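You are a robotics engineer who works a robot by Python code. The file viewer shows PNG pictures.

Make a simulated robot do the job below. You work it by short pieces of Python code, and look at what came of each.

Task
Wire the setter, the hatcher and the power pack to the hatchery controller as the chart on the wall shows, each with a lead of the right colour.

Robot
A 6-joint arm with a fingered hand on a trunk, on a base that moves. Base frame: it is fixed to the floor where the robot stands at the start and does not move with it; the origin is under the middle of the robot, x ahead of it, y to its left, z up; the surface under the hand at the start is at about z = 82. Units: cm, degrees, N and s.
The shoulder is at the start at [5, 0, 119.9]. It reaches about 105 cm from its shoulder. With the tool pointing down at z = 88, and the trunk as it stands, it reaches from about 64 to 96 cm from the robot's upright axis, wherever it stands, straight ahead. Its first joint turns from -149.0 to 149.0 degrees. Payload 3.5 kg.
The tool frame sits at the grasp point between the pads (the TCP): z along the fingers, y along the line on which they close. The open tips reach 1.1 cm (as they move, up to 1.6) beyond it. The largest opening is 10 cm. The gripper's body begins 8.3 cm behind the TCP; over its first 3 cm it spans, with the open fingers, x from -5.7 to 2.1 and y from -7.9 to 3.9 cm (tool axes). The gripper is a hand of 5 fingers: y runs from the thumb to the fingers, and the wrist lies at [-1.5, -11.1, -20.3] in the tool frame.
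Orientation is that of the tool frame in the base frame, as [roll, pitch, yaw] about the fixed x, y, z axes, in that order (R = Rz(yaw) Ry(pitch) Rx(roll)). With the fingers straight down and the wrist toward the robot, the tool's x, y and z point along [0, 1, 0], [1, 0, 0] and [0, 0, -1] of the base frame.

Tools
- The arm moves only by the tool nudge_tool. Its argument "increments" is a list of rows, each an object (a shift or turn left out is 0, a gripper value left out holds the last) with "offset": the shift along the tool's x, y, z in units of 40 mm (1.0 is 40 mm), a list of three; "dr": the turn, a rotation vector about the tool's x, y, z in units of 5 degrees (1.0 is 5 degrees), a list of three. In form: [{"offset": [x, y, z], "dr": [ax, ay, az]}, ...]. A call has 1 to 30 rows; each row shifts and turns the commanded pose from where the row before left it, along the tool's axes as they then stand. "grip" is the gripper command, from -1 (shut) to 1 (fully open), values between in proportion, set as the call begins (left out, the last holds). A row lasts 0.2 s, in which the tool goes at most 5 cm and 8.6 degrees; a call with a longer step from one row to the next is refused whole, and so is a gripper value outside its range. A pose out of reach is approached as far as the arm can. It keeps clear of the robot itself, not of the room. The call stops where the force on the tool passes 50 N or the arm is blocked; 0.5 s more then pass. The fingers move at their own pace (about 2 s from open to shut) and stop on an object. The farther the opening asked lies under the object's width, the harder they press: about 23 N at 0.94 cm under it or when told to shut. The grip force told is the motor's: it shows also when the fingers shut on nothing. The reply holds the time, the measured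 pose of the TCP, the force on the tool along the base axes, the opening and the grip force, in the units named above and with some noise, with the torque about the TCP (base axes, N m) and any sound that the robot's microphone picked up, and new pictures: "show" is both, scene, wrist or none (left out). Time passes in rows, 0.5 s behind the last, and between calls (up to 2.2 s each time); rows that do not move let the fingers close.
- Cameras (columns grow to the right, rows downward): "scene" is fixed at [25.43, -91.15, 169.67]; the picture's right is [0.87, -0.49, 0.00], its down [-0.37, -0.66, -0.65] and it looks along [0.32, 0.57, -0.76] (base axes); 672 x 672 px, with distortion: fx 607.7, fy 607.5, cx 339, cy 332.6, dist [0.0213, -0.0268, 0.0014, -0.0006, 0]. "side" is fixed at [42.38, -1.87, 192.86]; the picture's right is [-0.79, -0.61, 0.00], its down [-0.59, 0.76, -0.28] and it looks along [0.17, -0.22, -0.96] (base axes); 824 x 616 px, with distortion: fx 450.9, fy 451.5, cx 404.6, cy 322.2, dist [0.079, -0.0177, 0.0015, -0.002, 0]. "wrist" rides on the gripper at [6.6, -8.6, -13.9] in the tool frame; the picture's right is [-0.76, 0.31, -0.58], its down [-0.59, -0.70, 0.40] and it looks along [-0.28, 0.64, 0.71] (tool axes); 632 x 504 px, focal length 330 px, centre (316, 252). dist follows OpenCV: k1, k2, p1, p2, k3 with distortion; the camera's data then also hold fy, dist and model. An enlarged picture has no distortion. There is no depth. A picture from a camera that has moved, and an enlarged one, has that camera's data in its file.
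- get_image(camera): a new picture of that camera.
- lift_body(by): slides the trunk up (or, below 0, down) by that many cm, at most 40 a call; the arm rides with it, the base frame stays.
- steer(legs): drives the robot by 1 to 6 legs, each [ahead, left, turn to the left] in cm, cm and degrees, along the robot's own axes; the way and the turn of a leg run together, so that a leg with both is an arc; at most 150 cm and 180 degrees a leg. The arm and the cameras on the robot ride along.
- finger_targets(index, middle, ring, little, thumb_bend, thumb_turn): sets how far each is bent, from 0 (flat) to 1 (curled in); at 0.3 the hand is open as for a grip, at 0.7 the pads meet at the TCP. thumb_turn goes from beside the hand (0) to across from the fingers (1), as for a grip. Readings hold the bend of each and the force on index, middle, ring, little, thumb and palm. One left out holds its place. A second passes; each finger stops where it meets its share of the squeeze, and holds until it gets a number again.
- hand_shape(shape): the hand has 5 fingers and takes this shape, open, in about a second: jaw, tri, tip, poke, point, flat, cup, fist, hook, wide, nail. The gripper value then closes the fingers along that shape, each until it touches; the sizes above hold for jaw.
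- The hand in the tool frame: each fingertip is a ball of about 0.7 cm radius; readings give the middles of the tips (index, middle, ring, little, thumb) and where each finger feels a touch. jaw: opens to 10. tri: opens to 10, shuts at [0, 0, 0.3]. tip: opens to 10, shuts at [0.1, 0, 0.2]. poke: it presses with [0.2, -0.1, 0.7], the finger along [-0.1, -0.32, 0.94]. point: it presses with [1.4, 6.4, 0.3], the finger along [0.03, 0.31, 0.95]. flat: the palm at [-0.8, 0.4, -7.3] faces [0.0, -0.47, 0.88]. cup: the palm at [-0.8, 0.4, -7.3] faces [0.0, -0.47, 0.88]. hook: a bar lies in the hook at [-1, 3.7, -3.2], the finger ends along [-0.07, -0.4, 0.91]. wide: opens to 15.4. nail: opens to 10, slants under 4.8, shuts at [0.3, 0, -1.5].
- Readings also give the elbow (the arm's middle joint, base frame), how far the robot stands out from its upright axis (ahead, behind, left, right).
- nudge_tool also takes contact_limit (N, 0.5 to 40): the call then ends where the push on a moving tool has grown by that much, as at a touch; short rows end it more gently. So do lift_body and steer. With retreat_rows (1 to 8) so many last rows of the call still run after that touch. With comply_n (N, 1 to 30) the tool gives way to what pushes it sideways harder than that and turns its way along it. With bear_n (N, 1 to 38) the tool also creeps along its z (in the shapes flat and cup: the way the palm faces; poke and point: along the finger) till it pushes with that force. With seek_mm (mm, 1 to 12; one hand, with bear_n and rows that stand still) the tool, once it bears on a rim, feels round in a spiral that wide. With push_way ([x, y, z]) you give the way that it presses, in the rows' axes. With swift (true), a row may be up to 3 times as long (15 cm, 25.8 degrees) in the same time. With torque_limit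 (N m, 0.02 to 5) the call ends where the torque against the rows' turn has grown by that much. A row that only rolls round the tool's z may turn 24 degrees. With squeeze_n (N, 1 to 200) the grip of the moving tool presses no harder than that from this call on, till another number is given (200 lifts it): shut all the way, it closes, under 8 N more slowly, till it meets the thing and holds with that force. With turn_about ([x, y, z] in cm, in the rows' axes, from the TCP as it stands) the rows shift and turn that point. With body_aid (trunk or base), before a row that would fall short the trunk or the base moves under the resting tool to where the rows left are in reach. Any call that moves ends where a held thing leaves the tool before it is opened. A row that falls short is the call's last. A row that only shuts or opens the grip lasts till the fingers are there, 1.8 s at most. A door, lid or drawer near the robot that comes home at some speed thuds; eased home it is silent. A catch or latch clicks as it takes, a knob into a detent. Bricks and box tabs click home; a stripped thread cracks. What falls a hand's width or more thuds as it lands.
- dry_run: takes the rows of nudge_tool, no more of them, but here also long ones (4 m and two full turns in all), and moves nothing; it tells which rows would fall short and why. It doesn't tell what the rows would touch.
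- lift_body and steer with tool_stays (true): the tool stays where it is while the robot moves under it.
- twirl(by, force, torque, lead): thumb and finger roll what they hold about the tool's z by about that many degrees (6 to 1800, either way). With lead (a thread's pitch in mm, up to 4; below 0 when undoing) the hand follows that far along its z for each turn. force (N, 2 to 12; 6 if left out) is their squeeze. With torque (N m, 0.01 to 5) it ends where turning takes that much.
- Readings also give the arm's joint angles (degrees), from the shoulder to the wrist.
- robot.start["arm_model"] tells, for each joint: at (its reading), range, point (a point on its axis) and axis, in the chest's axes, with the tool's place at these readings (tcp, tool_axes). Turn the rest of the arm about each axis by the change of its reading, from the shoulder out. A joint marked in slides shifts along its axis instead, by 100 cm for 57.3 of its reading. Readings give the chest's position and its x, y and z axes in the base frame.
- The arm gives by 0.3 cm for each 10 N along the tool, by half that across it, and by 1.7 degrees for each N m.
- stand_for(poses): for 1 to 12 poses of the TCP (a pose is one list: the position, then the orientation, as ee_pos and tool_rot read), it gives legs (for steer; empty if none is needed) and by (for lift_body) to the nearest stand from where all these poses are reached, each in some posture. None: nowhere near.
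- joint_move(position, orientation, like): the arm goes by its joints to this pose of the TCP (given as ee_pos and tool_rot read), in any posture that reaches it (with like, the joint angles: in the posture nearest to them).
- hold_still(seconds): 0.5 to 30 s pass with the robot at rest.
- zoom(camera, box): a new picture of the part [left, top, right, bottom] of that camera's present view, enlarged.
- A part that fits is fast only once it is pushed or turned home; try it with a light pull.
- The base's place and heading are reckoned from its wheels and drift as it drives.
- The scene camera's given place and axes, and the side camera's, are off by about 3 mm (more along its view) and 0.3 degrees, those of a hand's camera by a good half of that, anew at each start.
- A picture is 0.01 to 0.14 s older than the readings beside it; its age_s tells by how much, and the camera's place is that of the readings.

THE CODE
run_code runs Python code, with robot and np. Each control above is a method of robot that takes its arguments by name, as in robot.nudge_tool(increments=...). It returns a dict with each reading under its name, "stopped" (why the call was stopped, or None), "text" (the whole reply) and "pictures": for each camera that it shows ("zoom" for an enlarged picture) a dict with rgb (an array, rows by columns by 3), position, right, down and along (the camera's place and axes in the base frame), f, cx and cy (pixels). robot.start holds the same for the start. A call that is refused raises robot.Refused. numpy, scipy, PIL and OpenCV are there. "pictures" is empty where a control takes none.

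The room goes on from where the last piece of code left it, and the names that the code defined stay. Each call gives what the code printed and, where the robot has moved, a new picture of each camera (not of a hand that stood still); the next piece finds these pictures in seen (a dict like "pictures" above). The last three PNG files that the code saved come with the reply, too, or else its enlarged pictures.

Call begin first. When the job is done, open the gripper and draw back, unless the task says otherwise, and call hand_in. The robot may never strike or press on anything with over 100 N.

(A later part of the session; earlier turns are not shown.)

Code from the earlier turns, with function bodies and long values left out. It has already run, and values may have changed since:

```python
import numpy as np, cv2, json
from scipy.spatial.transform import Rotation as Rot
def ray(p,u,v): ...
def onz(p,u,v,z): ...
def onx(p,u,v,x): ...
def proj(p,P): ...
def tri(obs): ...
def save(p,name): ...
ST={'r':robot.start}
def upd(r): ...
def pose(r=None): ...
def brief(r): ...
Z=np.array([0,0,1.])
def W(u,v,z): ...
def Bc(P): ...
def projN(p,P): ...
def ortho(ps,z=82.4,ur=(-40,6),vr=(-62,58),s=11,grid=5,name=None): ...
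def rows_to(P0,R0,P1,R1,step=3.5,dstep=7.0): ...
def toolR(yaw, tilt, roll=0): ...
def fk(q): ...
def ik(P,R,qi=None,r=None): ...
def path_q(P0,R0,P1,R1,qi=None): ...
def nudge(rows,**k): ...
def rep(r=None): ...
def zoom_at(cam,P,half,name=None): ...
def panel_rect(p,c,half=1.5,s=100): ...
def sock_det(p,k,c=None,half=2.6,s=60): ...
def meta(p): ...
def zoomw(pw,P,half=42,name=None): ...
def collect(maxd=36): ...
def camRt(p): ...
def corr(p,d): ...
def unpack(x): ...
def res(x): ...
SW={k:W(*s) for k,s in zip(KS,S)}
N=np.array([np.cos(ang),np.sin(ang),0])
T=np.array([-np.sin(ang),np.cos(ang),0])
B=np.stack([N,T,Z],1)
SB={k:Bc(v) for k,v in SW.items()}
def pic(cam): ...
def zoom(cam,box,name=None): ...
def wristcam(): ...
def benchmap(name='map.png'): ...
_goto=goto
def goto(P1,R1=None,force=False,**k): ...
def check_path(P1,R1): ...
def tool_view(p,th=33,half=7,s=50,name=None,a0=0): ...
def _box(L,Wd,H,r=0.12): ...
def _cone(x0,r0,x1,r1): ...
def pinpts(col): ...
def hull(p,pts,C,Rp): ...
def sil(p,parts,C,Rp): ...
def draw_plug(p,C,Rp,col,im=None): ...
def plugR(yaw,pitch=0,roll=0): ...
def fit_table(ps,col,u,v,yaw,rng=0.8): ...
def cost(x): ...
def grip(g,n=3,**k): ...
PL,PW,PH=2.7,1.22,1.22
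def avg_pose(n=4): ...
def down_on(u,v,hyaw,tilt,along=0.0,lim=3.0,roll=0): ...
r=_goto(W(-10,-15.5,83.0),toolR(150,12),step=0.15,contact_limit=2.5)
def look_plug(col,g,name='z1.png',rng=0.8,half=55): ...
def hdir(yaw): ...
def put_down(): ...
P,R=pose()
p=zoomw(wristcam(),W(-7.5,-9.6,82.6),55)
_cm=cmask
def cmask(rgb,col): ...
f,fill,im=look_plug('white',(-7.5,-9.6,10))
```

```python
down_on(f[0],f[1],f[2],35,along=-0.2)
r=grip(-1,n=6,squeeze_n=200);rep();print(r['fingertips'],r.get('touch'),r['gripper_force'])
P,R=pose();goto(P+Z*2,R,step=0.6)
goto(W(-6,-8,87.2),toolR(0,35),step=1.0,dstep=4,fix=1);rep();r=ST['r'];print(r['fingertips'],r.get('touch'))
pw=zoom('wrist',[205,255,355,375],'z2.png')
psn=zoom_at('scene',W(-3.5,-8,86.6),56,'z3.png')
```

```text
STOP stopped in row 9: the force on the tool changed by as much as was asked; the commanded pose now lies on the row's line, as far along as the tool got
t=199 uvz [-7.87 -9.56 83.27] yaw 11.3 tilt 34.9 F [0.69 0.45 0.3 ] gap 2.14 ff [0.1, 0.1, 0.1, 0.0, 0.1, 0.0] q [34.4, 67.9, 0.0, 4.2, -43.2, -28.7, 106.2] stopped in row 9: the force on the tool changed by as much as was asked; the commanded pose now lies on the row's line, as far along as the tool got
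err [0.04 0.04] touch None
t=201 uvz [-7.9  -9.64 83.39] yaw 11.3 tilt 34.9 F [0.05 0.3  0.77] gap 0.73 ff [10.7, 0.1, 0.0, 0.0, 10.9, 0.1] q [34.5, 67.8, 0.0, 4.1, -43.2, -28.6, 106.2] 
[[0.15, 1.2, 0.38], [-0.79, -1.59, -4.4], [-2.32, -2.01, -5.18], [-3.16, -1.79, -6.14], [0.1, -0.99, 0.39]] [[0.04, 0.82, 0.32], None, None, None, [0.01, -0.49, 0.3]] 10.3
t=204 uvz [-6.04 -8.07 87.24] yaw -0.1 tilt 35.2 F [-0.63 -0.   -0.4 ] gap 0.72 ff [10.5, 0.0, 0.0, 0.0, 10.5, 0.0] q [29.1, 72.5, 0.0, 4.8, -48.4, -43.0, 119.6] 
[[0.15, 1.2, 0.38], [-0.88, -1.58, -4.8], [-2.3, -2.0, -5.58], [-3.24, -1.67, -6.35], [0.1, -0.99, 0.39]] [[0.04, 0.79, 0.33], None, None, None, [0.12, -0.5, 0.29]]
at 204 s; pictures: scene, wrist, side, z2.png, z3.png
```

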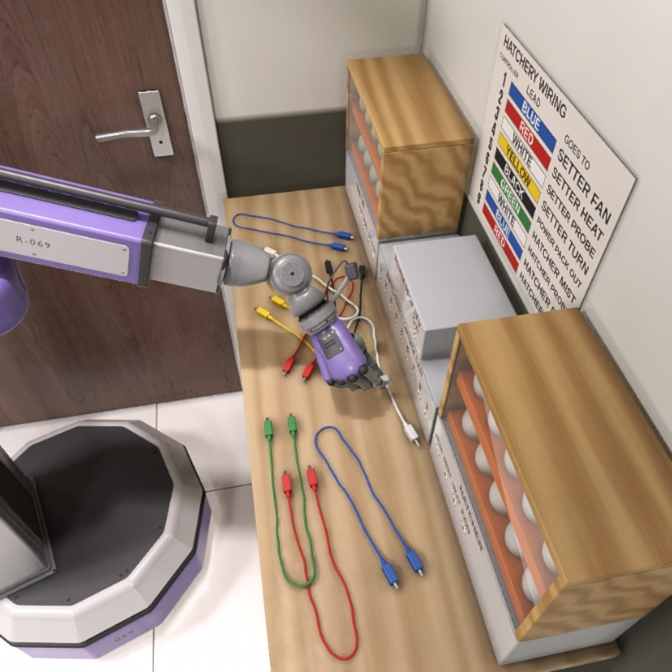

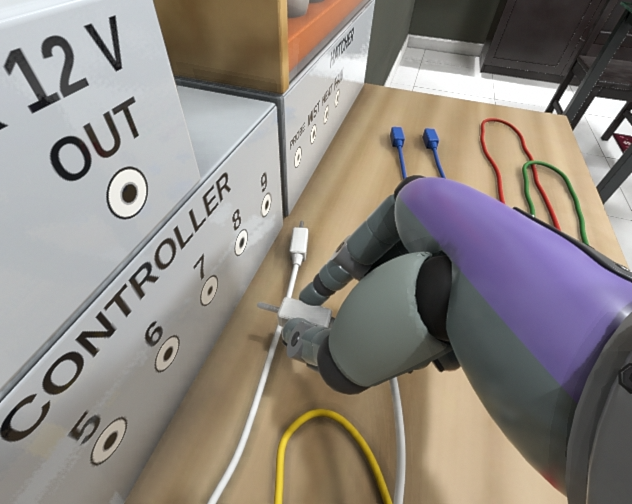

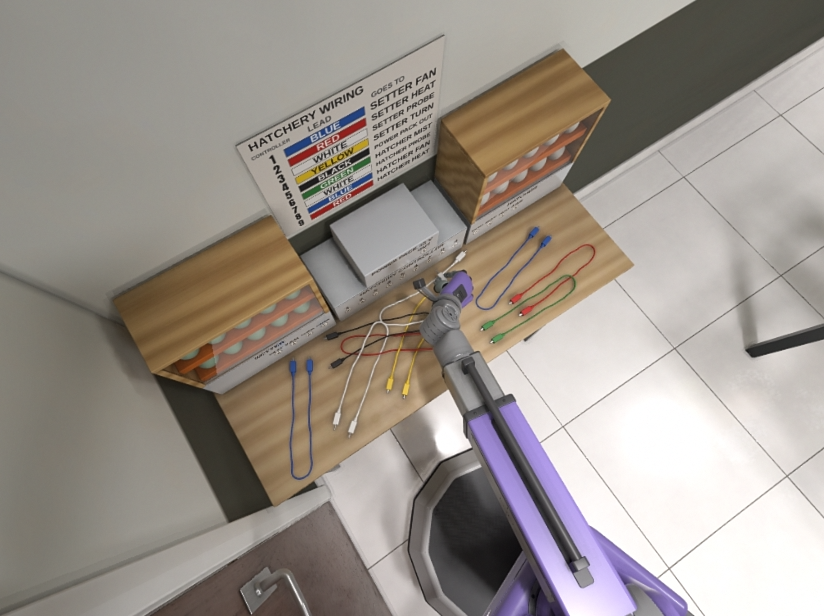

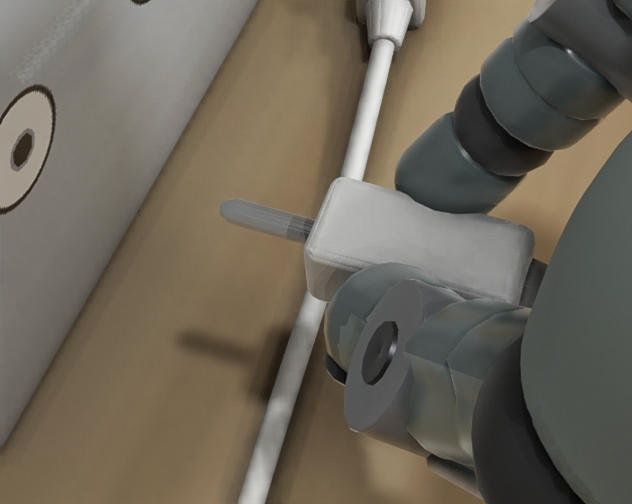

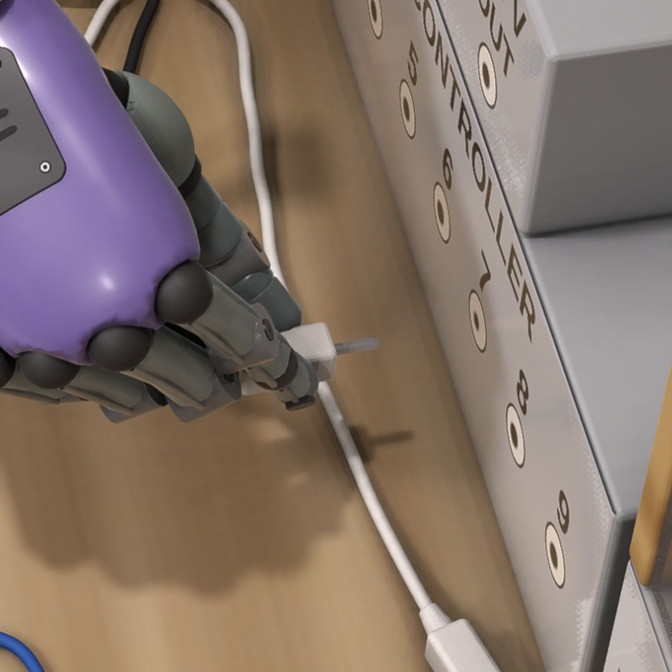

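```python
P,R=avg_pose()
tip,e=tri([(pw,220,209),(psn,379,343)]);print('tip',Bc(tip),e,'tool',R.T@(tip-P))
bs,e=tri([(pw,313,231),(psn,333,349)]);print('base',Bc(bs),e,'tool',R.T@(bs-P))
sk,e=tri([(pw,22,149),(psn,478,320)]);print('sock',Bc(sk),e,SB['7'])
d=(tip-bs)@B;print(np.linalg.norm(d),'yaw',np.degrees(np.arctan2(d[1],d[0])),'pitch',np.degrees(np.arcsin(d[2]/np.linalg.norm(d))))
# wrist alone, with the axis in the plane midway between the finger tips
def on_mid(p,u,v,P,R,y0):
    o,dd=ray(p,u,v);n=R[:,1];return o+dd*((P+n*y0-o)@n)/(dd@n)
for y0 in (0.1,0.15):
    t2=on_mid(pw,220,209,P,R,y0);b2=on_mid(pw,313,231,P,R,y0);print(Bc(t2),Bc(b2))
ims=[]
for q in (pw,psn):
    C=tip-N*(1.4+PL/2);ims.append(draw_plug(q,C,plugR(0),'white'))
save(np.hstack([cv2.resize(ims[0][130:340,200:550],None,fx=2,fy=2),cv2.resize(ims[1][290:430,240:400],None,fx=3,fy=3)]),'z1.png')
```

```text
tip [-2.86 -8.14 86.41] [0.01, 0.01] tool [2.12 0.07 2.5 ]
base [-4.2  -8.17 86.51] [0.02, 0.02] tool [1.08 0.1  1.65]
sock [ 0.01 -8.02 86.61] [0.03, 0.03] [ 0.01 -8.   86.57]
1.3402925216537385 yaw 1.4159656966085834 pitch -4.278497722296651
[-2.84 -8.17 86.35] [-4.18 -8.17 86.52]
[-2.8  -8.22 86.26] [-4.16 -8.22 86.43]
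at 206 s; pictures: scene, wrist, side, z1.png
```

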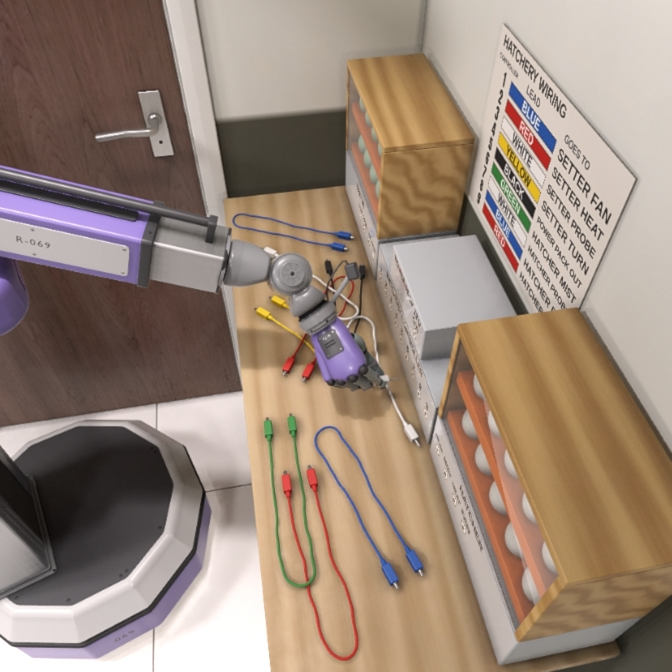

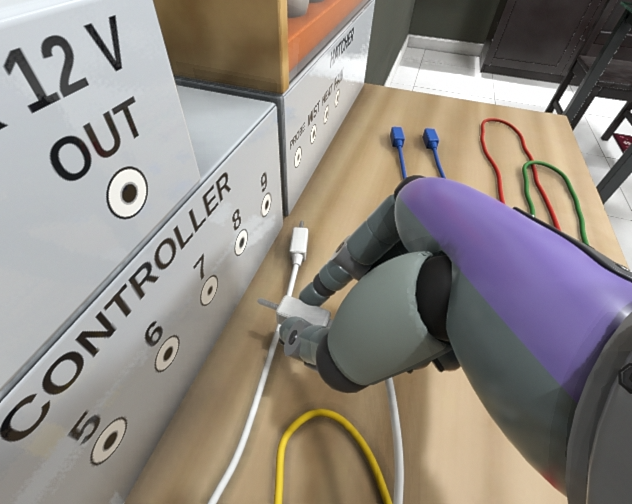

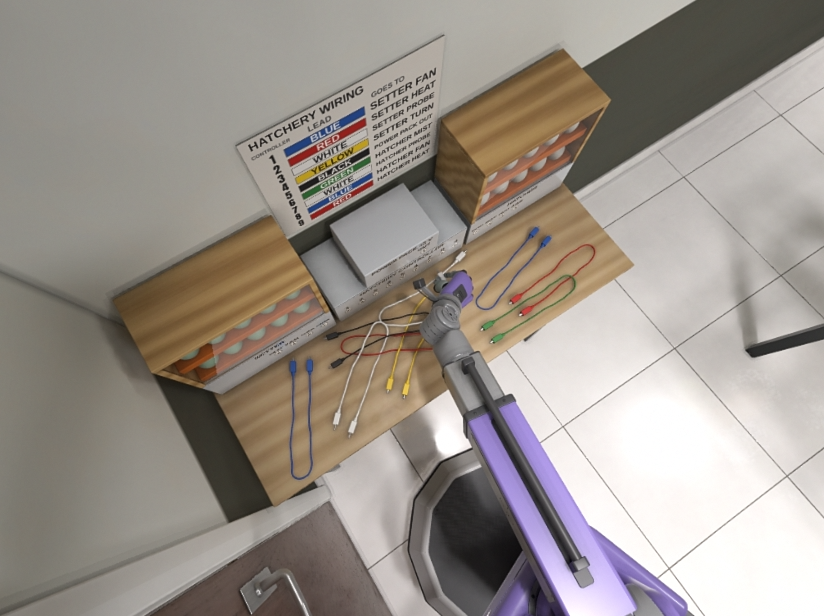

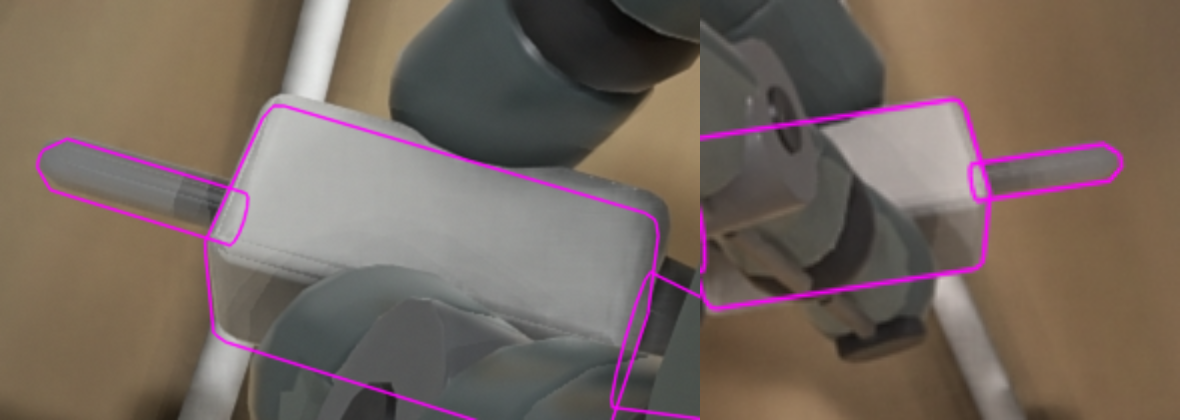

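```python
r=ST['r'];print(r['fingertips'],r.get('touch'),r['finger forces'],r['bend'])
pw2=zoom('wrist',[205,255,355,375])
r=upd(robot.hold_still(seconds=3));print(r['fingertips'],r.get('touch'),r['finger forces'],r['bend'])
pw3=zoom('wrist',[205,255,355,375])
save(np.hstack([q['rgb'][130:440,200:560] for q in (pw,pw2,pw3)]),'z1.png')
```

```text
[[0.15, 1.2, 0.38], [-0.82, -1.47, -4.86], [-2.3, -2.0, -5.58], [-3.24, -1.67, -6.35], [0.25, -0.94, 0.32]] [[0.07, 0.77, 0.31], None, None, None, [0.23, -0.49, 0.29]] [10.2, 0.1, 0.0, 0.0, 10.3, 0.0] [0.66, 1.0, 1.0, 1.0, 0.68, 1.0]
[[0.15, 1.2, 0.38], [-0.82, -1.47, -4.86], [-2.3, -2.0, -5.58], [-3.24, -1.67, -6.35], [0.08, -0.94, 0.3]] [[0.0, 0.8, 0.3], None, None, None, [0.13, -0.55, 0.33]] [10.6, 0.0, 0.1, 0.0, 10.5, 0.1] [0.66, 1.0, 1.0, 1.0, 0.68, 1.0]
at 209 s; pictures: scene, wrist, side, z1.png
```

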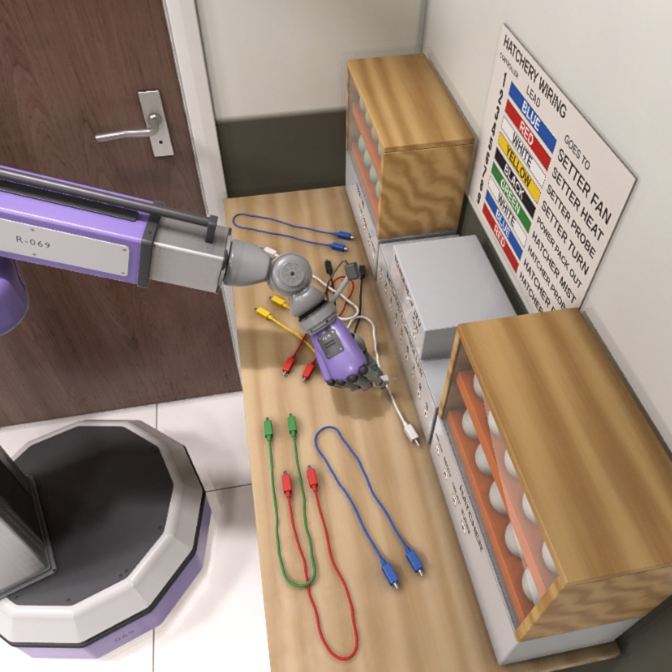

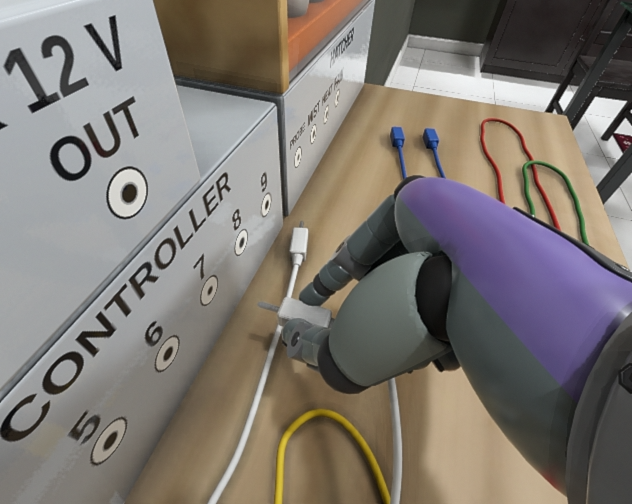

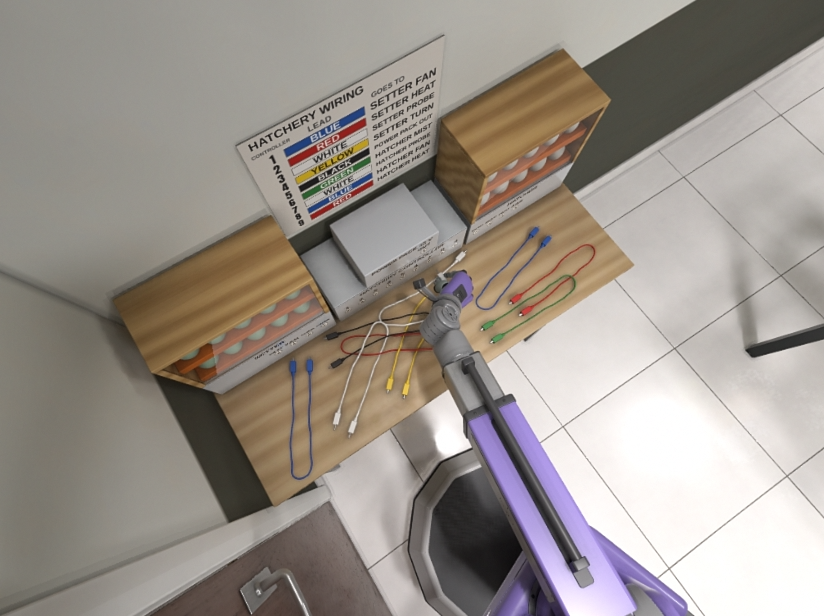

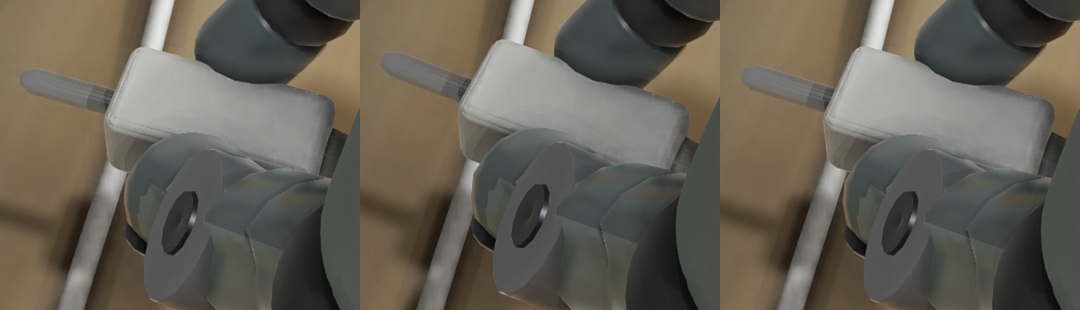

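```python
tpl=pw['rgb'][190:235,210:265]
def track():
    q=zoom('wrist',[205,255,355,375]);m=cv2.matchTemplate(q['rgb'][120:320,150:330],tpl,cv2.TM_CCOEFF_NORMED);_,sc,_,(x,y)=cv2.minMaxLoc(m)
    return (x+150-210,y+120-190)
def series(n=8,dt=0.5):
    out=[]
    for i in range(n):
        r=upd(robot.hold_still(seconds=dt));out.append((track(),r['fingertips'][4][0],r['finger forces'][4]))
    print(out)
series()
grip(-1,n=3,squeeze_n=16);series()
save(tpl,'z1.png')
```

```text
[((1, -3), 0.08, 10.6), ((1, -3), 0.08, 10.6), ((0, -9), 0.08, 10.5), ((0, -9), 0.08, 10.5), ((0, -9), 0.08, 10.4), ((0, -9), 0.08, 10.5), ((0, -9), 0.08, 10.6), ((0, -9), 0.08, 10.5)]
[((3, -8), 0.12, 6.3), ((6, -11), 0.13, 6.3), ((3, -7), 0.08, 6.4), ((2, -10), 0.08, 6.8), ((2, -10), 0.08, 6.5), ((2, -10), 0.08, 6.7), ((2, -10), 0.08, 6.7), ((2, -10), 0.08, 6.6)]
at 218 s; pictures: scene, wrist, side, z1.png
```

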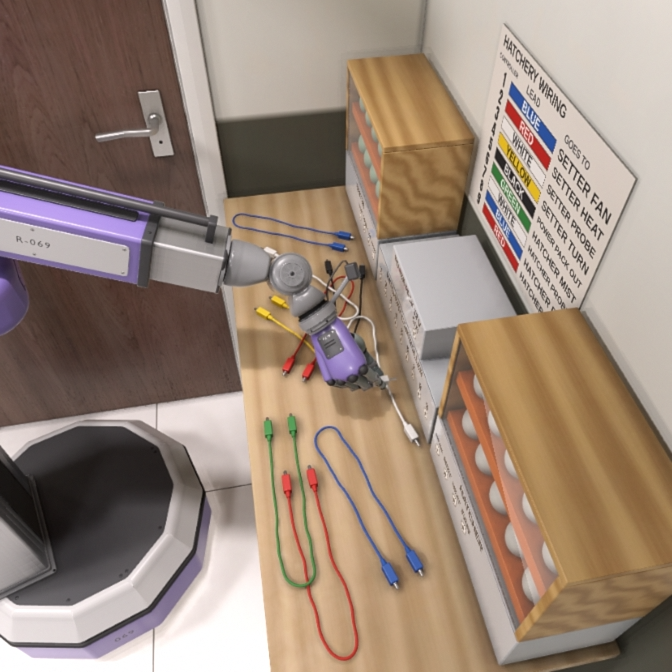

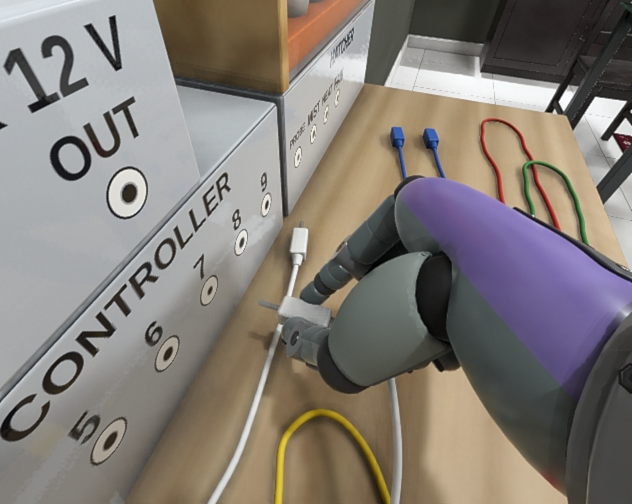

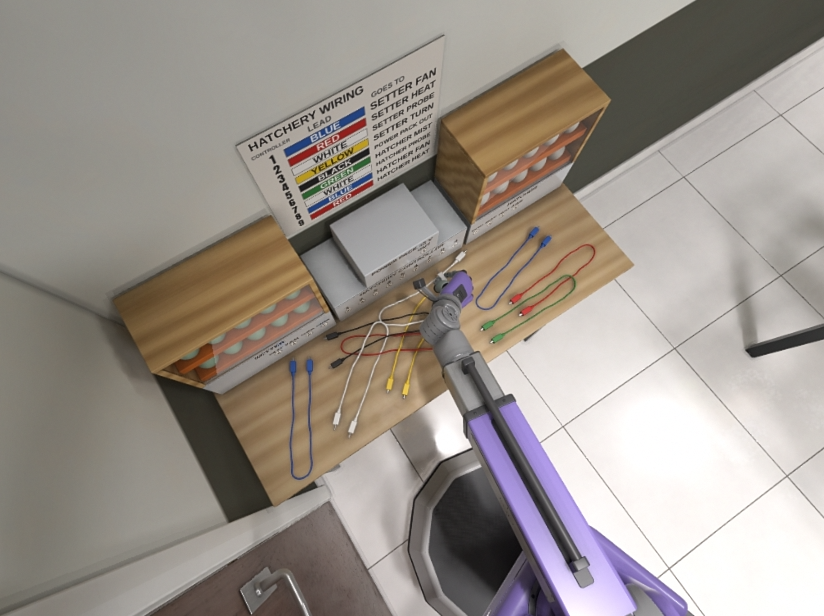

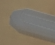

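```python
def shift(du=0,dv=0,dz=0,step=0.5,**k):
    P,R=pose();d=B@np.array([du,dv,dz],float)
    return nudge(rows_to(P,R,P+d,R,step=step),**k)
def turn_about(Pw,rv_w,d=np.zeros(3),step=1.0,dstep=3,P=None,R=None,**k):
    if P is None: P,R=pose()
    Q=Rot.from_rotvec(np.radians(rv_w)).as_matrix()
    return nudge(rows_to(P,R,Pw+Q@(P-Pw)+d,Q@R,step,dstep),**k)
grip(-1,n=3,squeeze_n=200);upd(robot.hold_still(seconds=3));print(track())
P,R=avg_pose(2)
tipT=np.array([2.12,0.15,2.5])
tipw=P+R@tipT
turn_about(tipw,-T*4.0,SW['7']-N*0.7-tipw,P=P,R=R);upd(robot.hold_still(seconds=1));rep()
def two_views(k,name='z1.png',du=-1.0,sw=110,ss=110):
    c=SW[k]+N*du
    pw=zoomw(wristcam(),c,42);ps=zoom_at('scene',c,56)
    outs=[]
    for p,half in((pw,2.6),(ps,2.6)):
        u,v=proj(p,c);sc=p['f']/((c-p['position'])@p['along']);z=500/(2*half*sc)
        M=np.array([[z,0,250-z*u],[0,z,250-z*v]])
        q=dict(p);q['rgb']=cv2.warpAffine(p['rgb'],M,(500,500),flags=cv2.INTER_CUBIC);q['f']=p['f']*z;q['cx']=p['cx']*z+M[0,2];q['cy']=p['cy']*z+M[1,2]
        outs.append(q)
    ims=[]
    for q in outs:
        im=q['rgb'].copy();s,sc=sock_det(q,k,half=1.8)
        a=proj(q,W(*s)-N*2.6);b=proj(q,W(*s));q['sock']=b;q['sc']=sc
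        for t in np.arange(0,1.01,0.077): cv2.circle(im,tuple(np.round((b+(a-b)*t)*16).astype(int)),20,(255,0,255),-1,cv2.LINE_AA,4)
        ims.append(im)
    if name: save(np.hstack(ims),name)
    print('socket px',outs[0]['sock'],outs[1]['sock']+[500,0],round(outs[0]['sc'],2),round(outs[1]['sc'],2),'tri',Bc(tri([(q,*q['sock']) for q in outs])[0])-SB[k])
    return outs
V=two_views('7')
```

```text
(2, -11)
t=225 uvz [-3.96 -7.88 87.34] yaw -0.0 tilt 38.8 F [-0.02  0.15  0.03] gap 0.91 ff [9.0, 0.1, 0.1, 0.0, 8.9, 0.0] q [28.8, 72.1, 0.0, 5.6, -51.2, -40.5, 124.3] 
socket px [166.31 223.63] [843.05 235.4 ] 0.89 0.83 tri [-0.02 -0.03  0.03]
at 225 s; pictures: scene, wrist, side, z1.png
```

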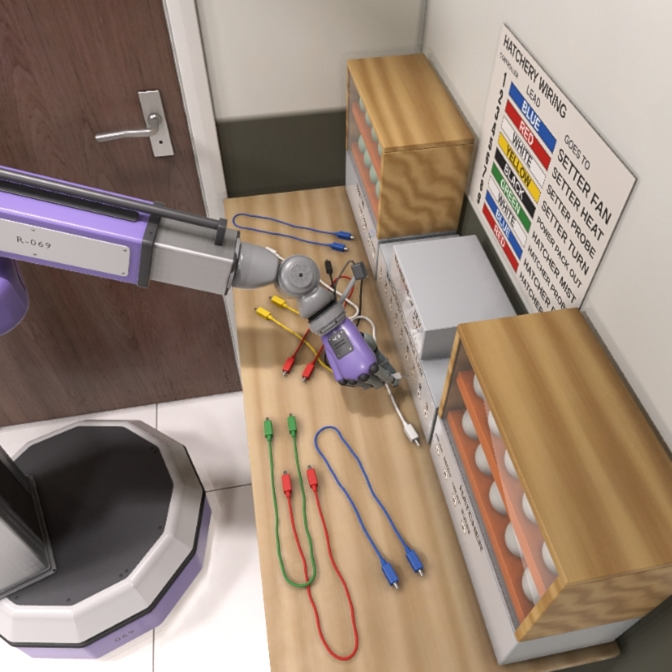

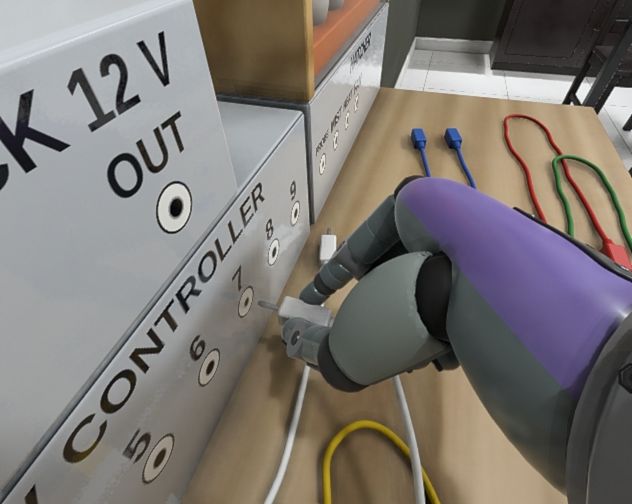

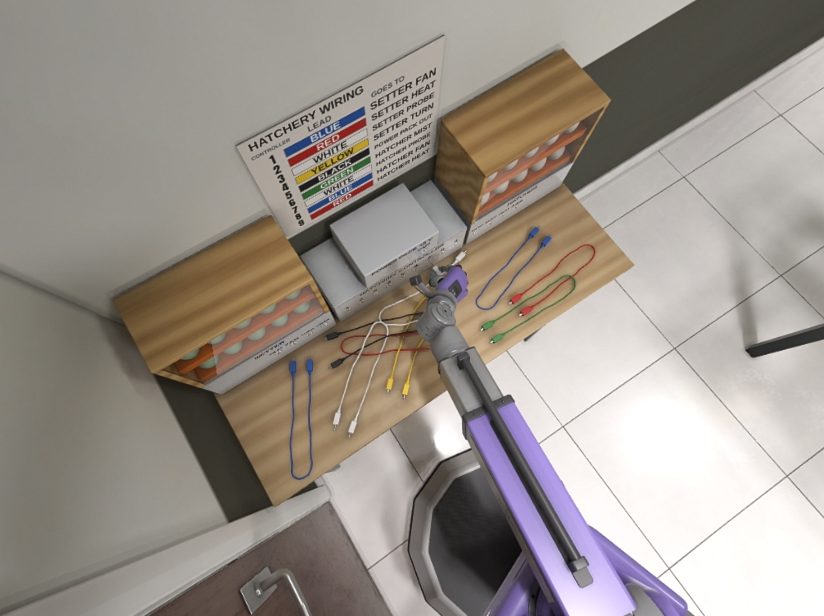

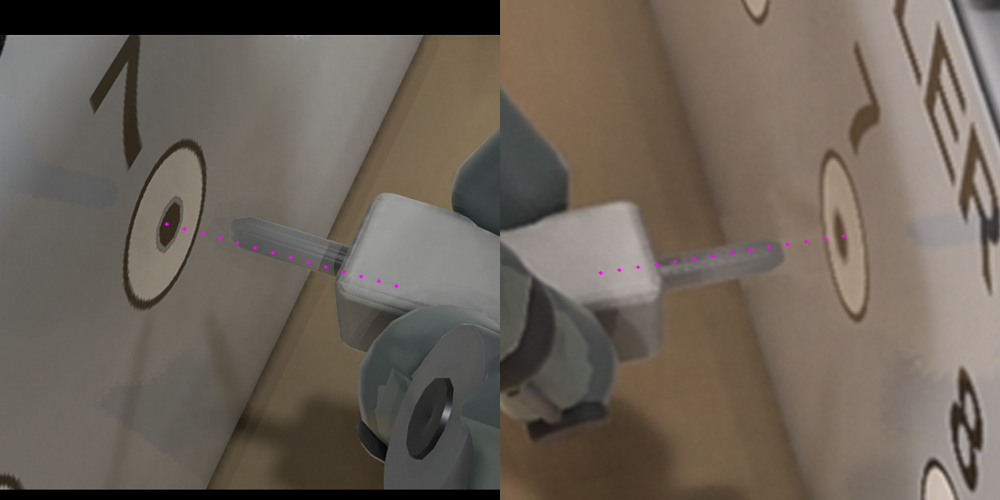

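```python
def rel(V,tipw,tips,basew=None,bases=None):
    s=tri([(q,*q['sock']) for q in V])[0]
    t,e=tri([(V[0],*tipw),(V[1],tips[0]-500,tips[1])]);d=(t-s)@B;out='tip-socket %s e %s'%(d,e);yp=(0,0)
    if basew:
        b,e2=tri([(V[0],*basew),(V[1],bases[0]-500,bases[1])]);a=(t-b)@B
        yp=(np.degrees(np.arctan2(a[1],a[0])),np.degrees(np.arcsin(a[2]/np.linalg.norm(a))));out+=' len %.2f yaw %.1f pitch %.1f e %s'%(np.linalg.norm(a),*yp,e2)
    print(out);return d,t,yp
d,t,yp=rel(V,(232,229),(784,252),(348,262),(660,272))
shift(0,-d[1],-d[2]);rep()
u0=Bc(pose()[0])[0]
r=shift(du=-d[0]+0.6,step=0.1,contact_limit=4);rep();print('went',Bc(pose()[0])[0]-u0,r.get('sound'))
V=two_views('7')
```

```text
tip-socket [-0.69 -0.12  0.03] e [0.03, 0.03] len 1.32 yaw -0.3 pitch 1.0 e [0.02, 0.02]
t=226 uvz [-3.91 -7.91 87.15] yaw -0.0 tilt 38.8 F [-0.16  0.16  0.  ] gap 0.91 ff [9.0, 0.0, 0.0, 0.1, 9.0, 0.1] q [28.6, 72.0, 0.0, 5.6, -51.4, -40.6, 124.5] 
t=229 uvz [-2.79 -7.9  87.25] yaw -0.1 tilt 38.7 F [-2.24 -0.55 -0.5 ] gap 0.75 ff [16.4, 0.0, 0.0, 0.0, 16.4, 0.0] q [28.5, 72.4, 0.0, 6.2, -51.0, -41.0, 124.1] 
went 1.1162629818553338 None
socket px [159.58 217.55] [843.41 235.77] 0.78 0.64 tri [ 0.01 -0.05  0.07]
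at 229 s; pictures: scene, wrist, side, z1.png
```

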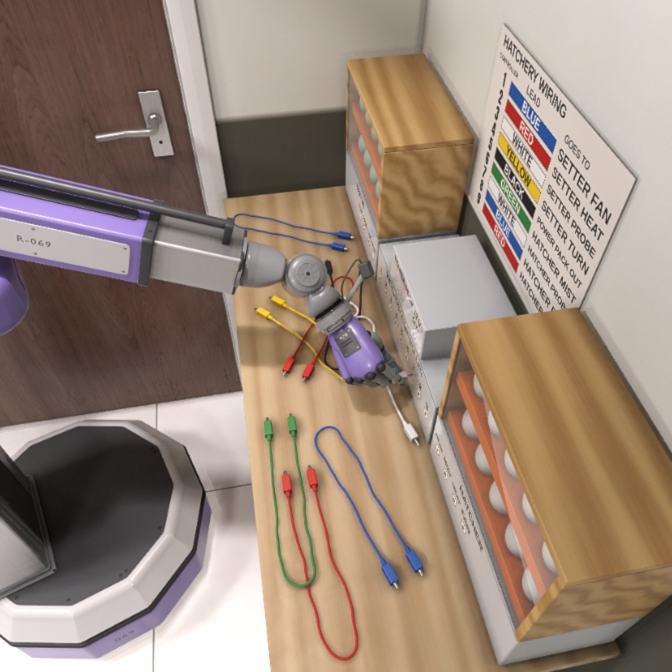

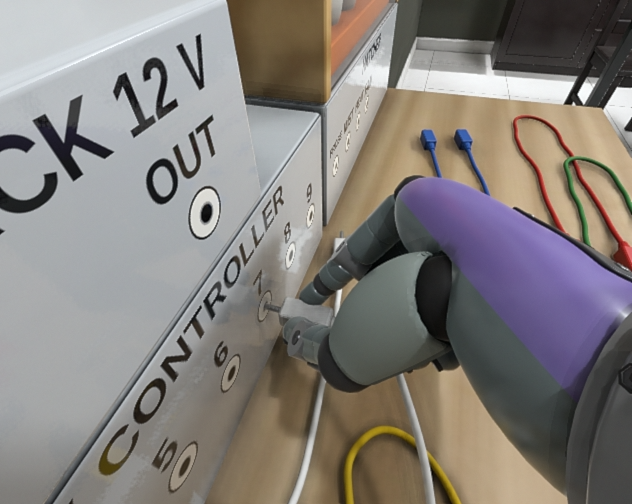

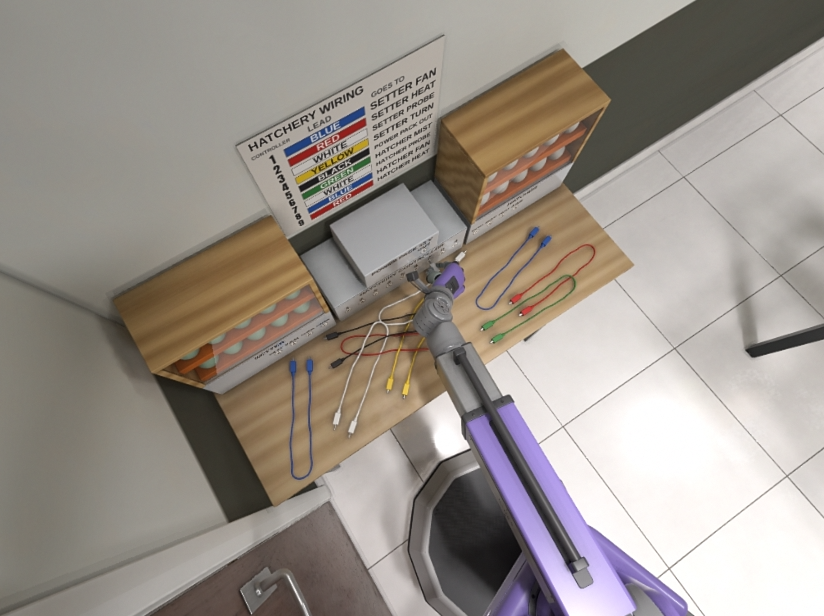

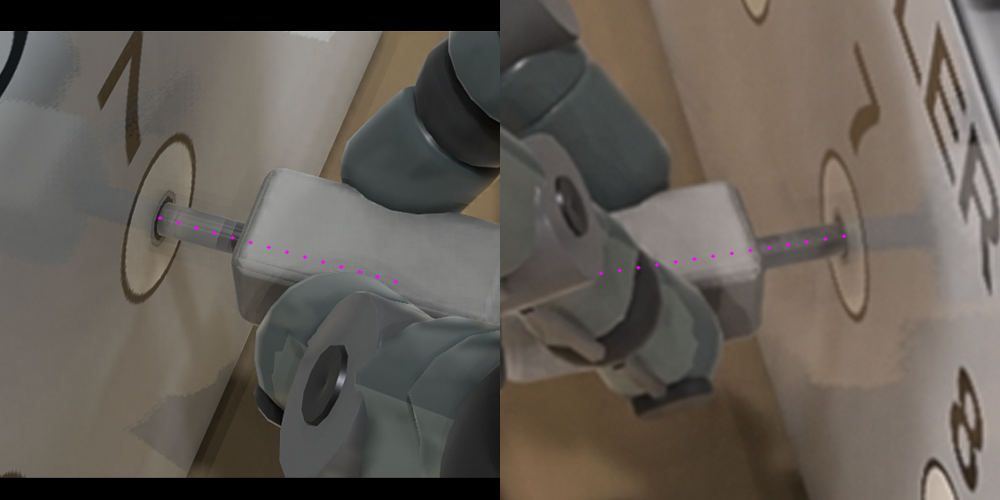

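```python
def F(r=None):
    r=r or ST['r'];return np.array(r.get('mean force',r['contact_force']))@B
def snd(r):
    return [l for l in r['text'].split('\n') if any(w in l.lower() for w in('sound','click','heard','thud'))]
for i in range(9):
    r=shift(du=0.17,step=0.085);s=snd(r);r=upd(robot.hold_still(seconds=0.5))
    print(Bc(pose()[0]),F(),r['finger forces'][0],s,snd(r))
    if F()[0]<-14: break
V=two_views('7')
```

```text
[-2.52 -7.86 87.37] [-2.91 -0.36 -0.49] 21.6 [] []
[-2.36 -7.85 87.13] [-3.5  -0.    0.66] 21.1 [] []
[-2.31 -7.83 87.29] [-5.96  0.03  0.31] 21.7 [] []
[-2.25 -7.78 87.22] [-6.94  0.23  1.32] 20.8 [] []
[-2.19 -7.86 87.21] [-9.71 -0.49  0.71] 21.4 [] []
[-1.98 -7.83 87.23] [-12.2    0.22   1.5 ] 22.5 [] []
[-1.74 -7.82 87.33] [-8.95  0.19  1.18] 22.2 ['heard: snap'] []
[-1.8  -7.89 87.34] [-10.81   0.07   2.01] 22.6 [] []
[-1.76 -7.9  87.39] [-13.28   0.74   1.52] 22.2 [] []
socket px [191.5  193.09] [818.74 206.31] 0.21 0.19 tri [-0.36 -0.08  0.68]
at 241 s; pictures: scene, wrist, side, z1.png
```

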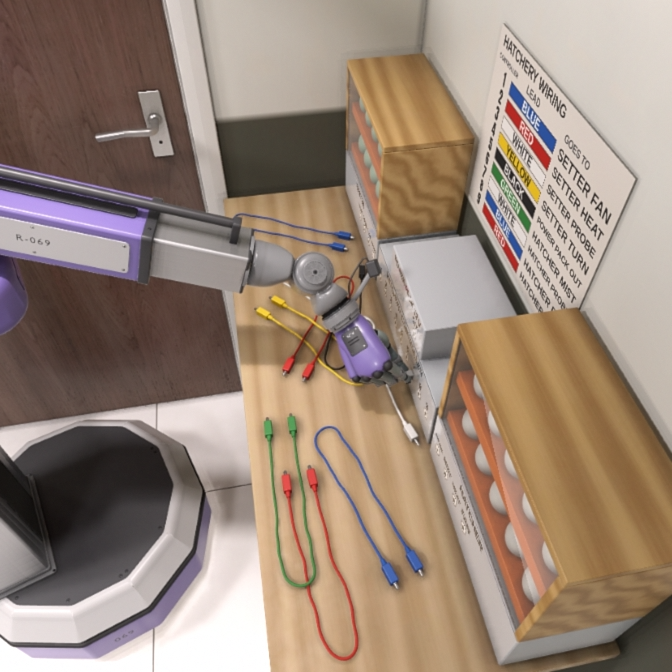

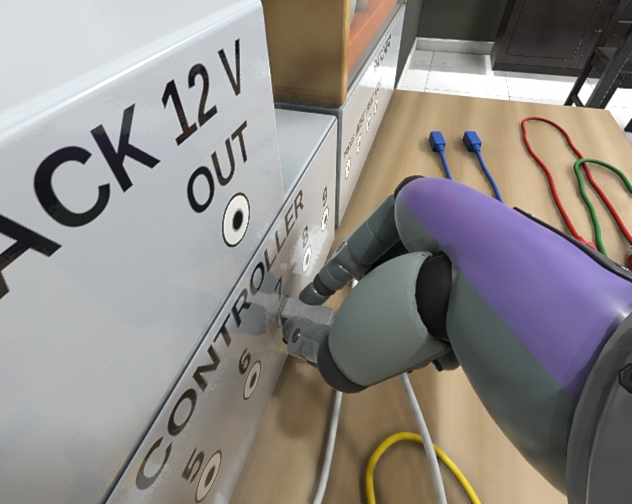

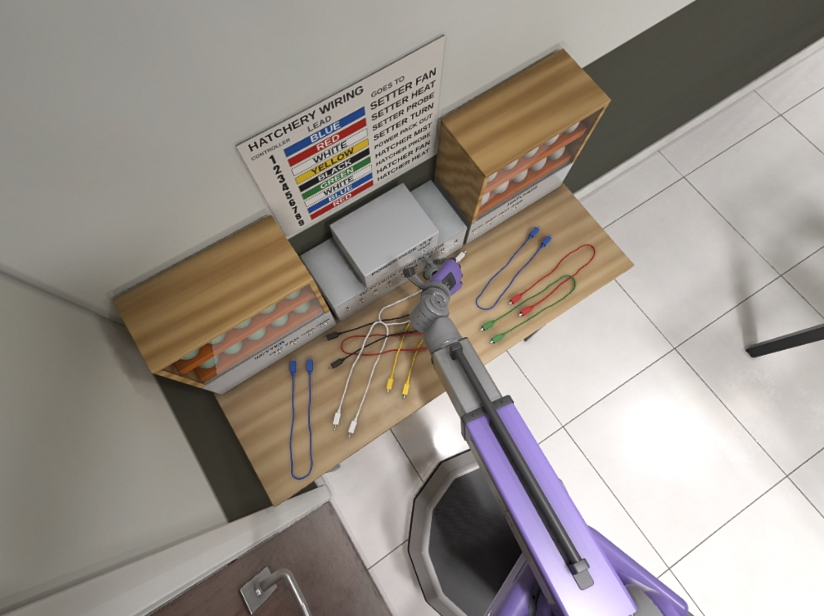

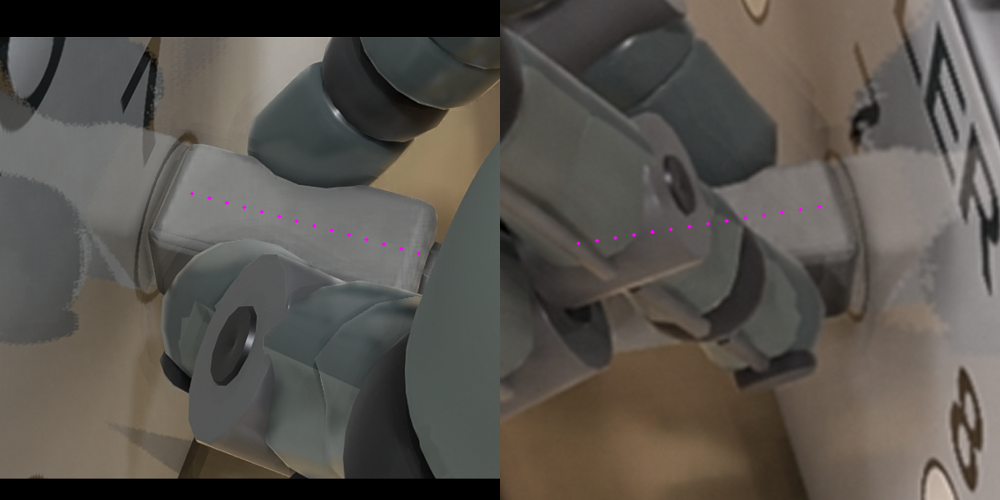

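```python
def still(t=0.5): return upd(robot.hold_still(seconds=t))
def finish(pull=2.0,back=0.8):
    log=[]
    for i in range(12):
        f0=F()[0]
        if f0>pull*0.8: break
        shift(du=-float(np.clip((pull-f0)/22,0.06,0.4)),step=0.15);still();log.append((round(Bc(pose()[0])[0],2),round(F()[0],1)))
    print('pull',log)
    shift(du=max(0,F()[0])/16,step=0.15);still();print('rest F',F())
    r=grip(-0.56,n=4);print(snd(r),r['finger forces'],r['finger_gap'])
    shift(du=-back*0.3,dz=1.6,step=0.5);shift(du=-back*0.7-2,dz=3.0,step=1.0);rep()
finish()
p=zoomw(wristcam(),SW['7']-N*2,60,'z1.png')
goto(W(-12,-30,92),toolR(20,30));rep()
benchmap();
```

```text
pull [(np.float64(-1.83), np.float64(-7.2)), (np.float64(-1.73), np.float64(0.4)), (np.float64(-1.75), np.float64(1.5)), (np.float64(-1.96), np.float64(1.9))]
rest F [-0.02 -1.17  3.96]
[] [0.0, 0.0, 0.0, 0.1, 0.0, 0.0] 2.08
t=252 uvz [-4.63 -7.79 91.69] yaw -0.1 tilt 38.8 F [ 0.29 -0.22 -0.1 ] gap 2.08 ff [0.1, 0.0, 0.1, 0.0, 0.1, 0.1] q [28.8, 76.1, 0.0, 4.4, -47.7, -43.2, 119.7] 
t=254 uvz [-12.11 -30.05  91.75] yaw 19.8 tilt 30.5 F [-0.6   0.22  0.4 ] gap 2.07 ff [0.1, 0.0, 0.1, 0.1, 0.0, 0.0] q [57.5, 78.9, 0.0, 6.3, 3.5, -32.5, 39.7]
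at 254 s; pictures: scene, wrist, side, z1.png, map.png
```

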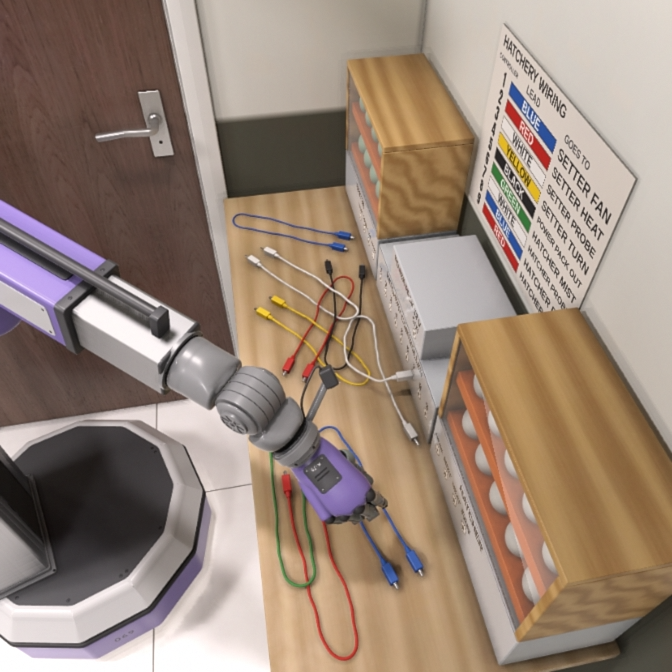

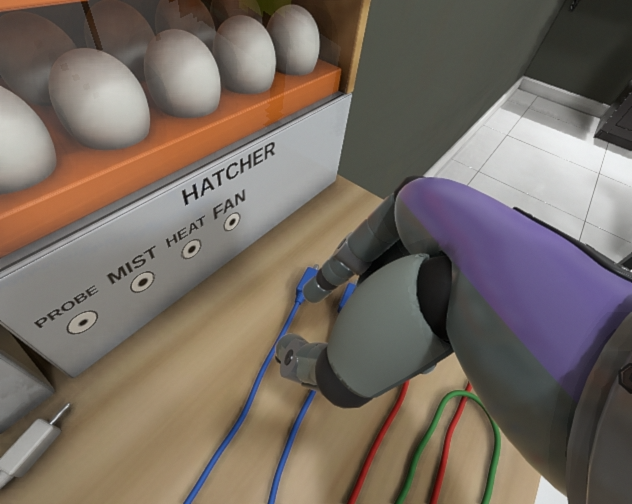

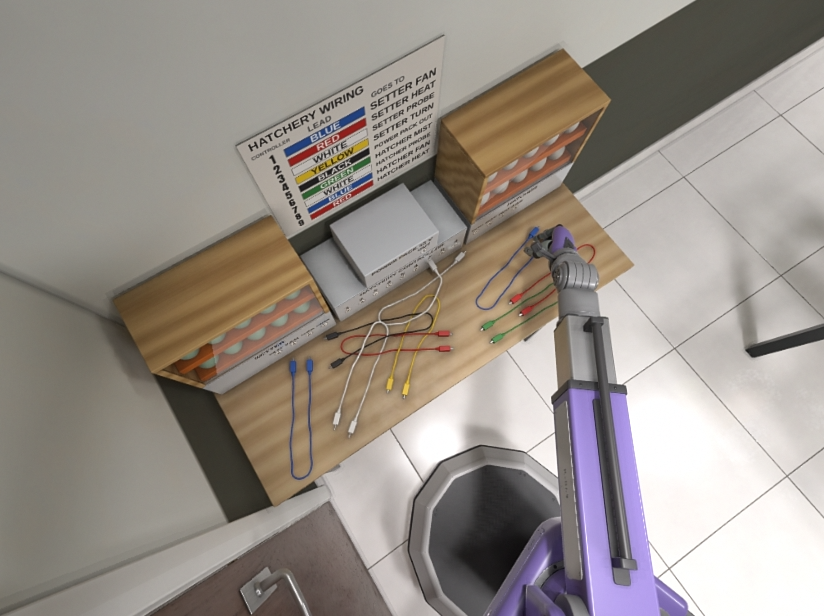

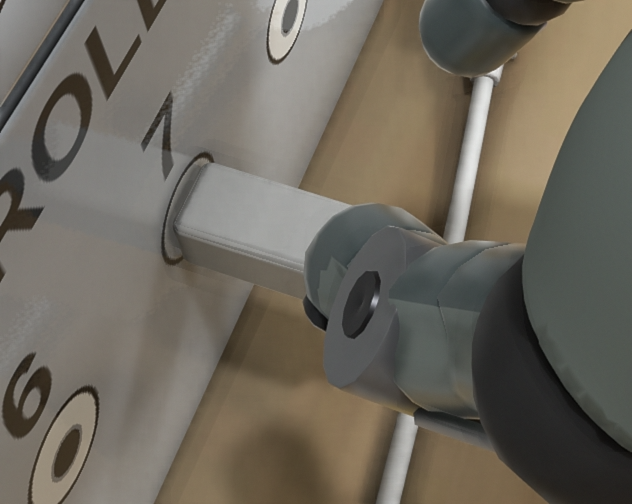

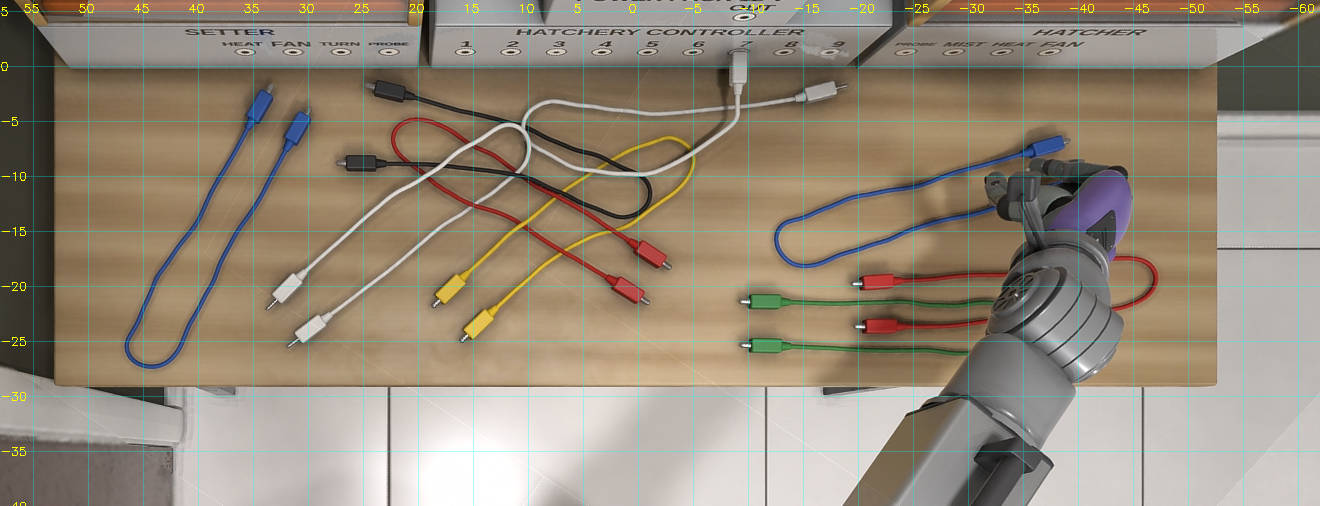

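```python
goto(W(-9,-18,89),toolR(12,35),fix=1);rep()
f,fill,im=look_plug('white',(-2.3,-16.5,-75))
grip(-0.9,n=4);r=ST['r'];print(r['fingertips'][0],r['fingertips'][4])
def top_on(u,v,hyaw,tilt=35,roll=8,lim=2.0):
    R=toolR(hyaw,tilt,roll);r=ST['r'];mid=(np.array(r['fingertips'][0])+r['fingertips'][4])/2
    off=R@mid;off[2]=0;P=W(u,v,0)-off
    goto(P+Z*86.5,R,step=1.5,fix=1);goto(P+Z*85.1,R,step=0.7,fix=1)
    r=_goto(P+Z*83.7,R,step=0.12,contact_limit=lim);still();rep();print(ST['r'].get('touch'))
print(Bc(W(0,0,0)+toolR(15,35,8)[:,1]))
top_on(f[0],f[1],f[2]+90)
p=zoom('wrist',[225,255,375,375],'z2.png')
```

```text
t=256 uvz [ -9.03 -18.08  89.02] yaw 12.4 tilt 35.2 F [-0.41  0.28 -0.6 ] gap 2.07 ff [0.1, 0.0, 0.0, 0.0, 0.0, 0.0] q [44.1, 74.0, 0.0, 4.0, -24.3, -27.8, 81.0] 
plug white [ -2.35 -16.48 -76.1 ] fill 1.00
[0.06, 1.01, 0.16] [0.03, -1.07, 0.36]
[ 0.26 -0.96 -0.14]
STOP stopped in row 10: the force on the tool changed by as much as was asked; the commanded pose now lies on the row's line, as far along as the tool got
t=265 uvz [ -2.57 -16.64  84.41] yaw 13.7 tilt 34.5 F [-0.19 -0.11  0.51] gap 0.72 ff [0.1, 0.0, 0.0, 0.0, 0.0, 0.1] q [42.4, 73.0, 0.0, 8.3, -13.8, -31.3, 75.7] 
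None
at 265 s; pictures: scene, wrist, side, z1.png, z2.png
```

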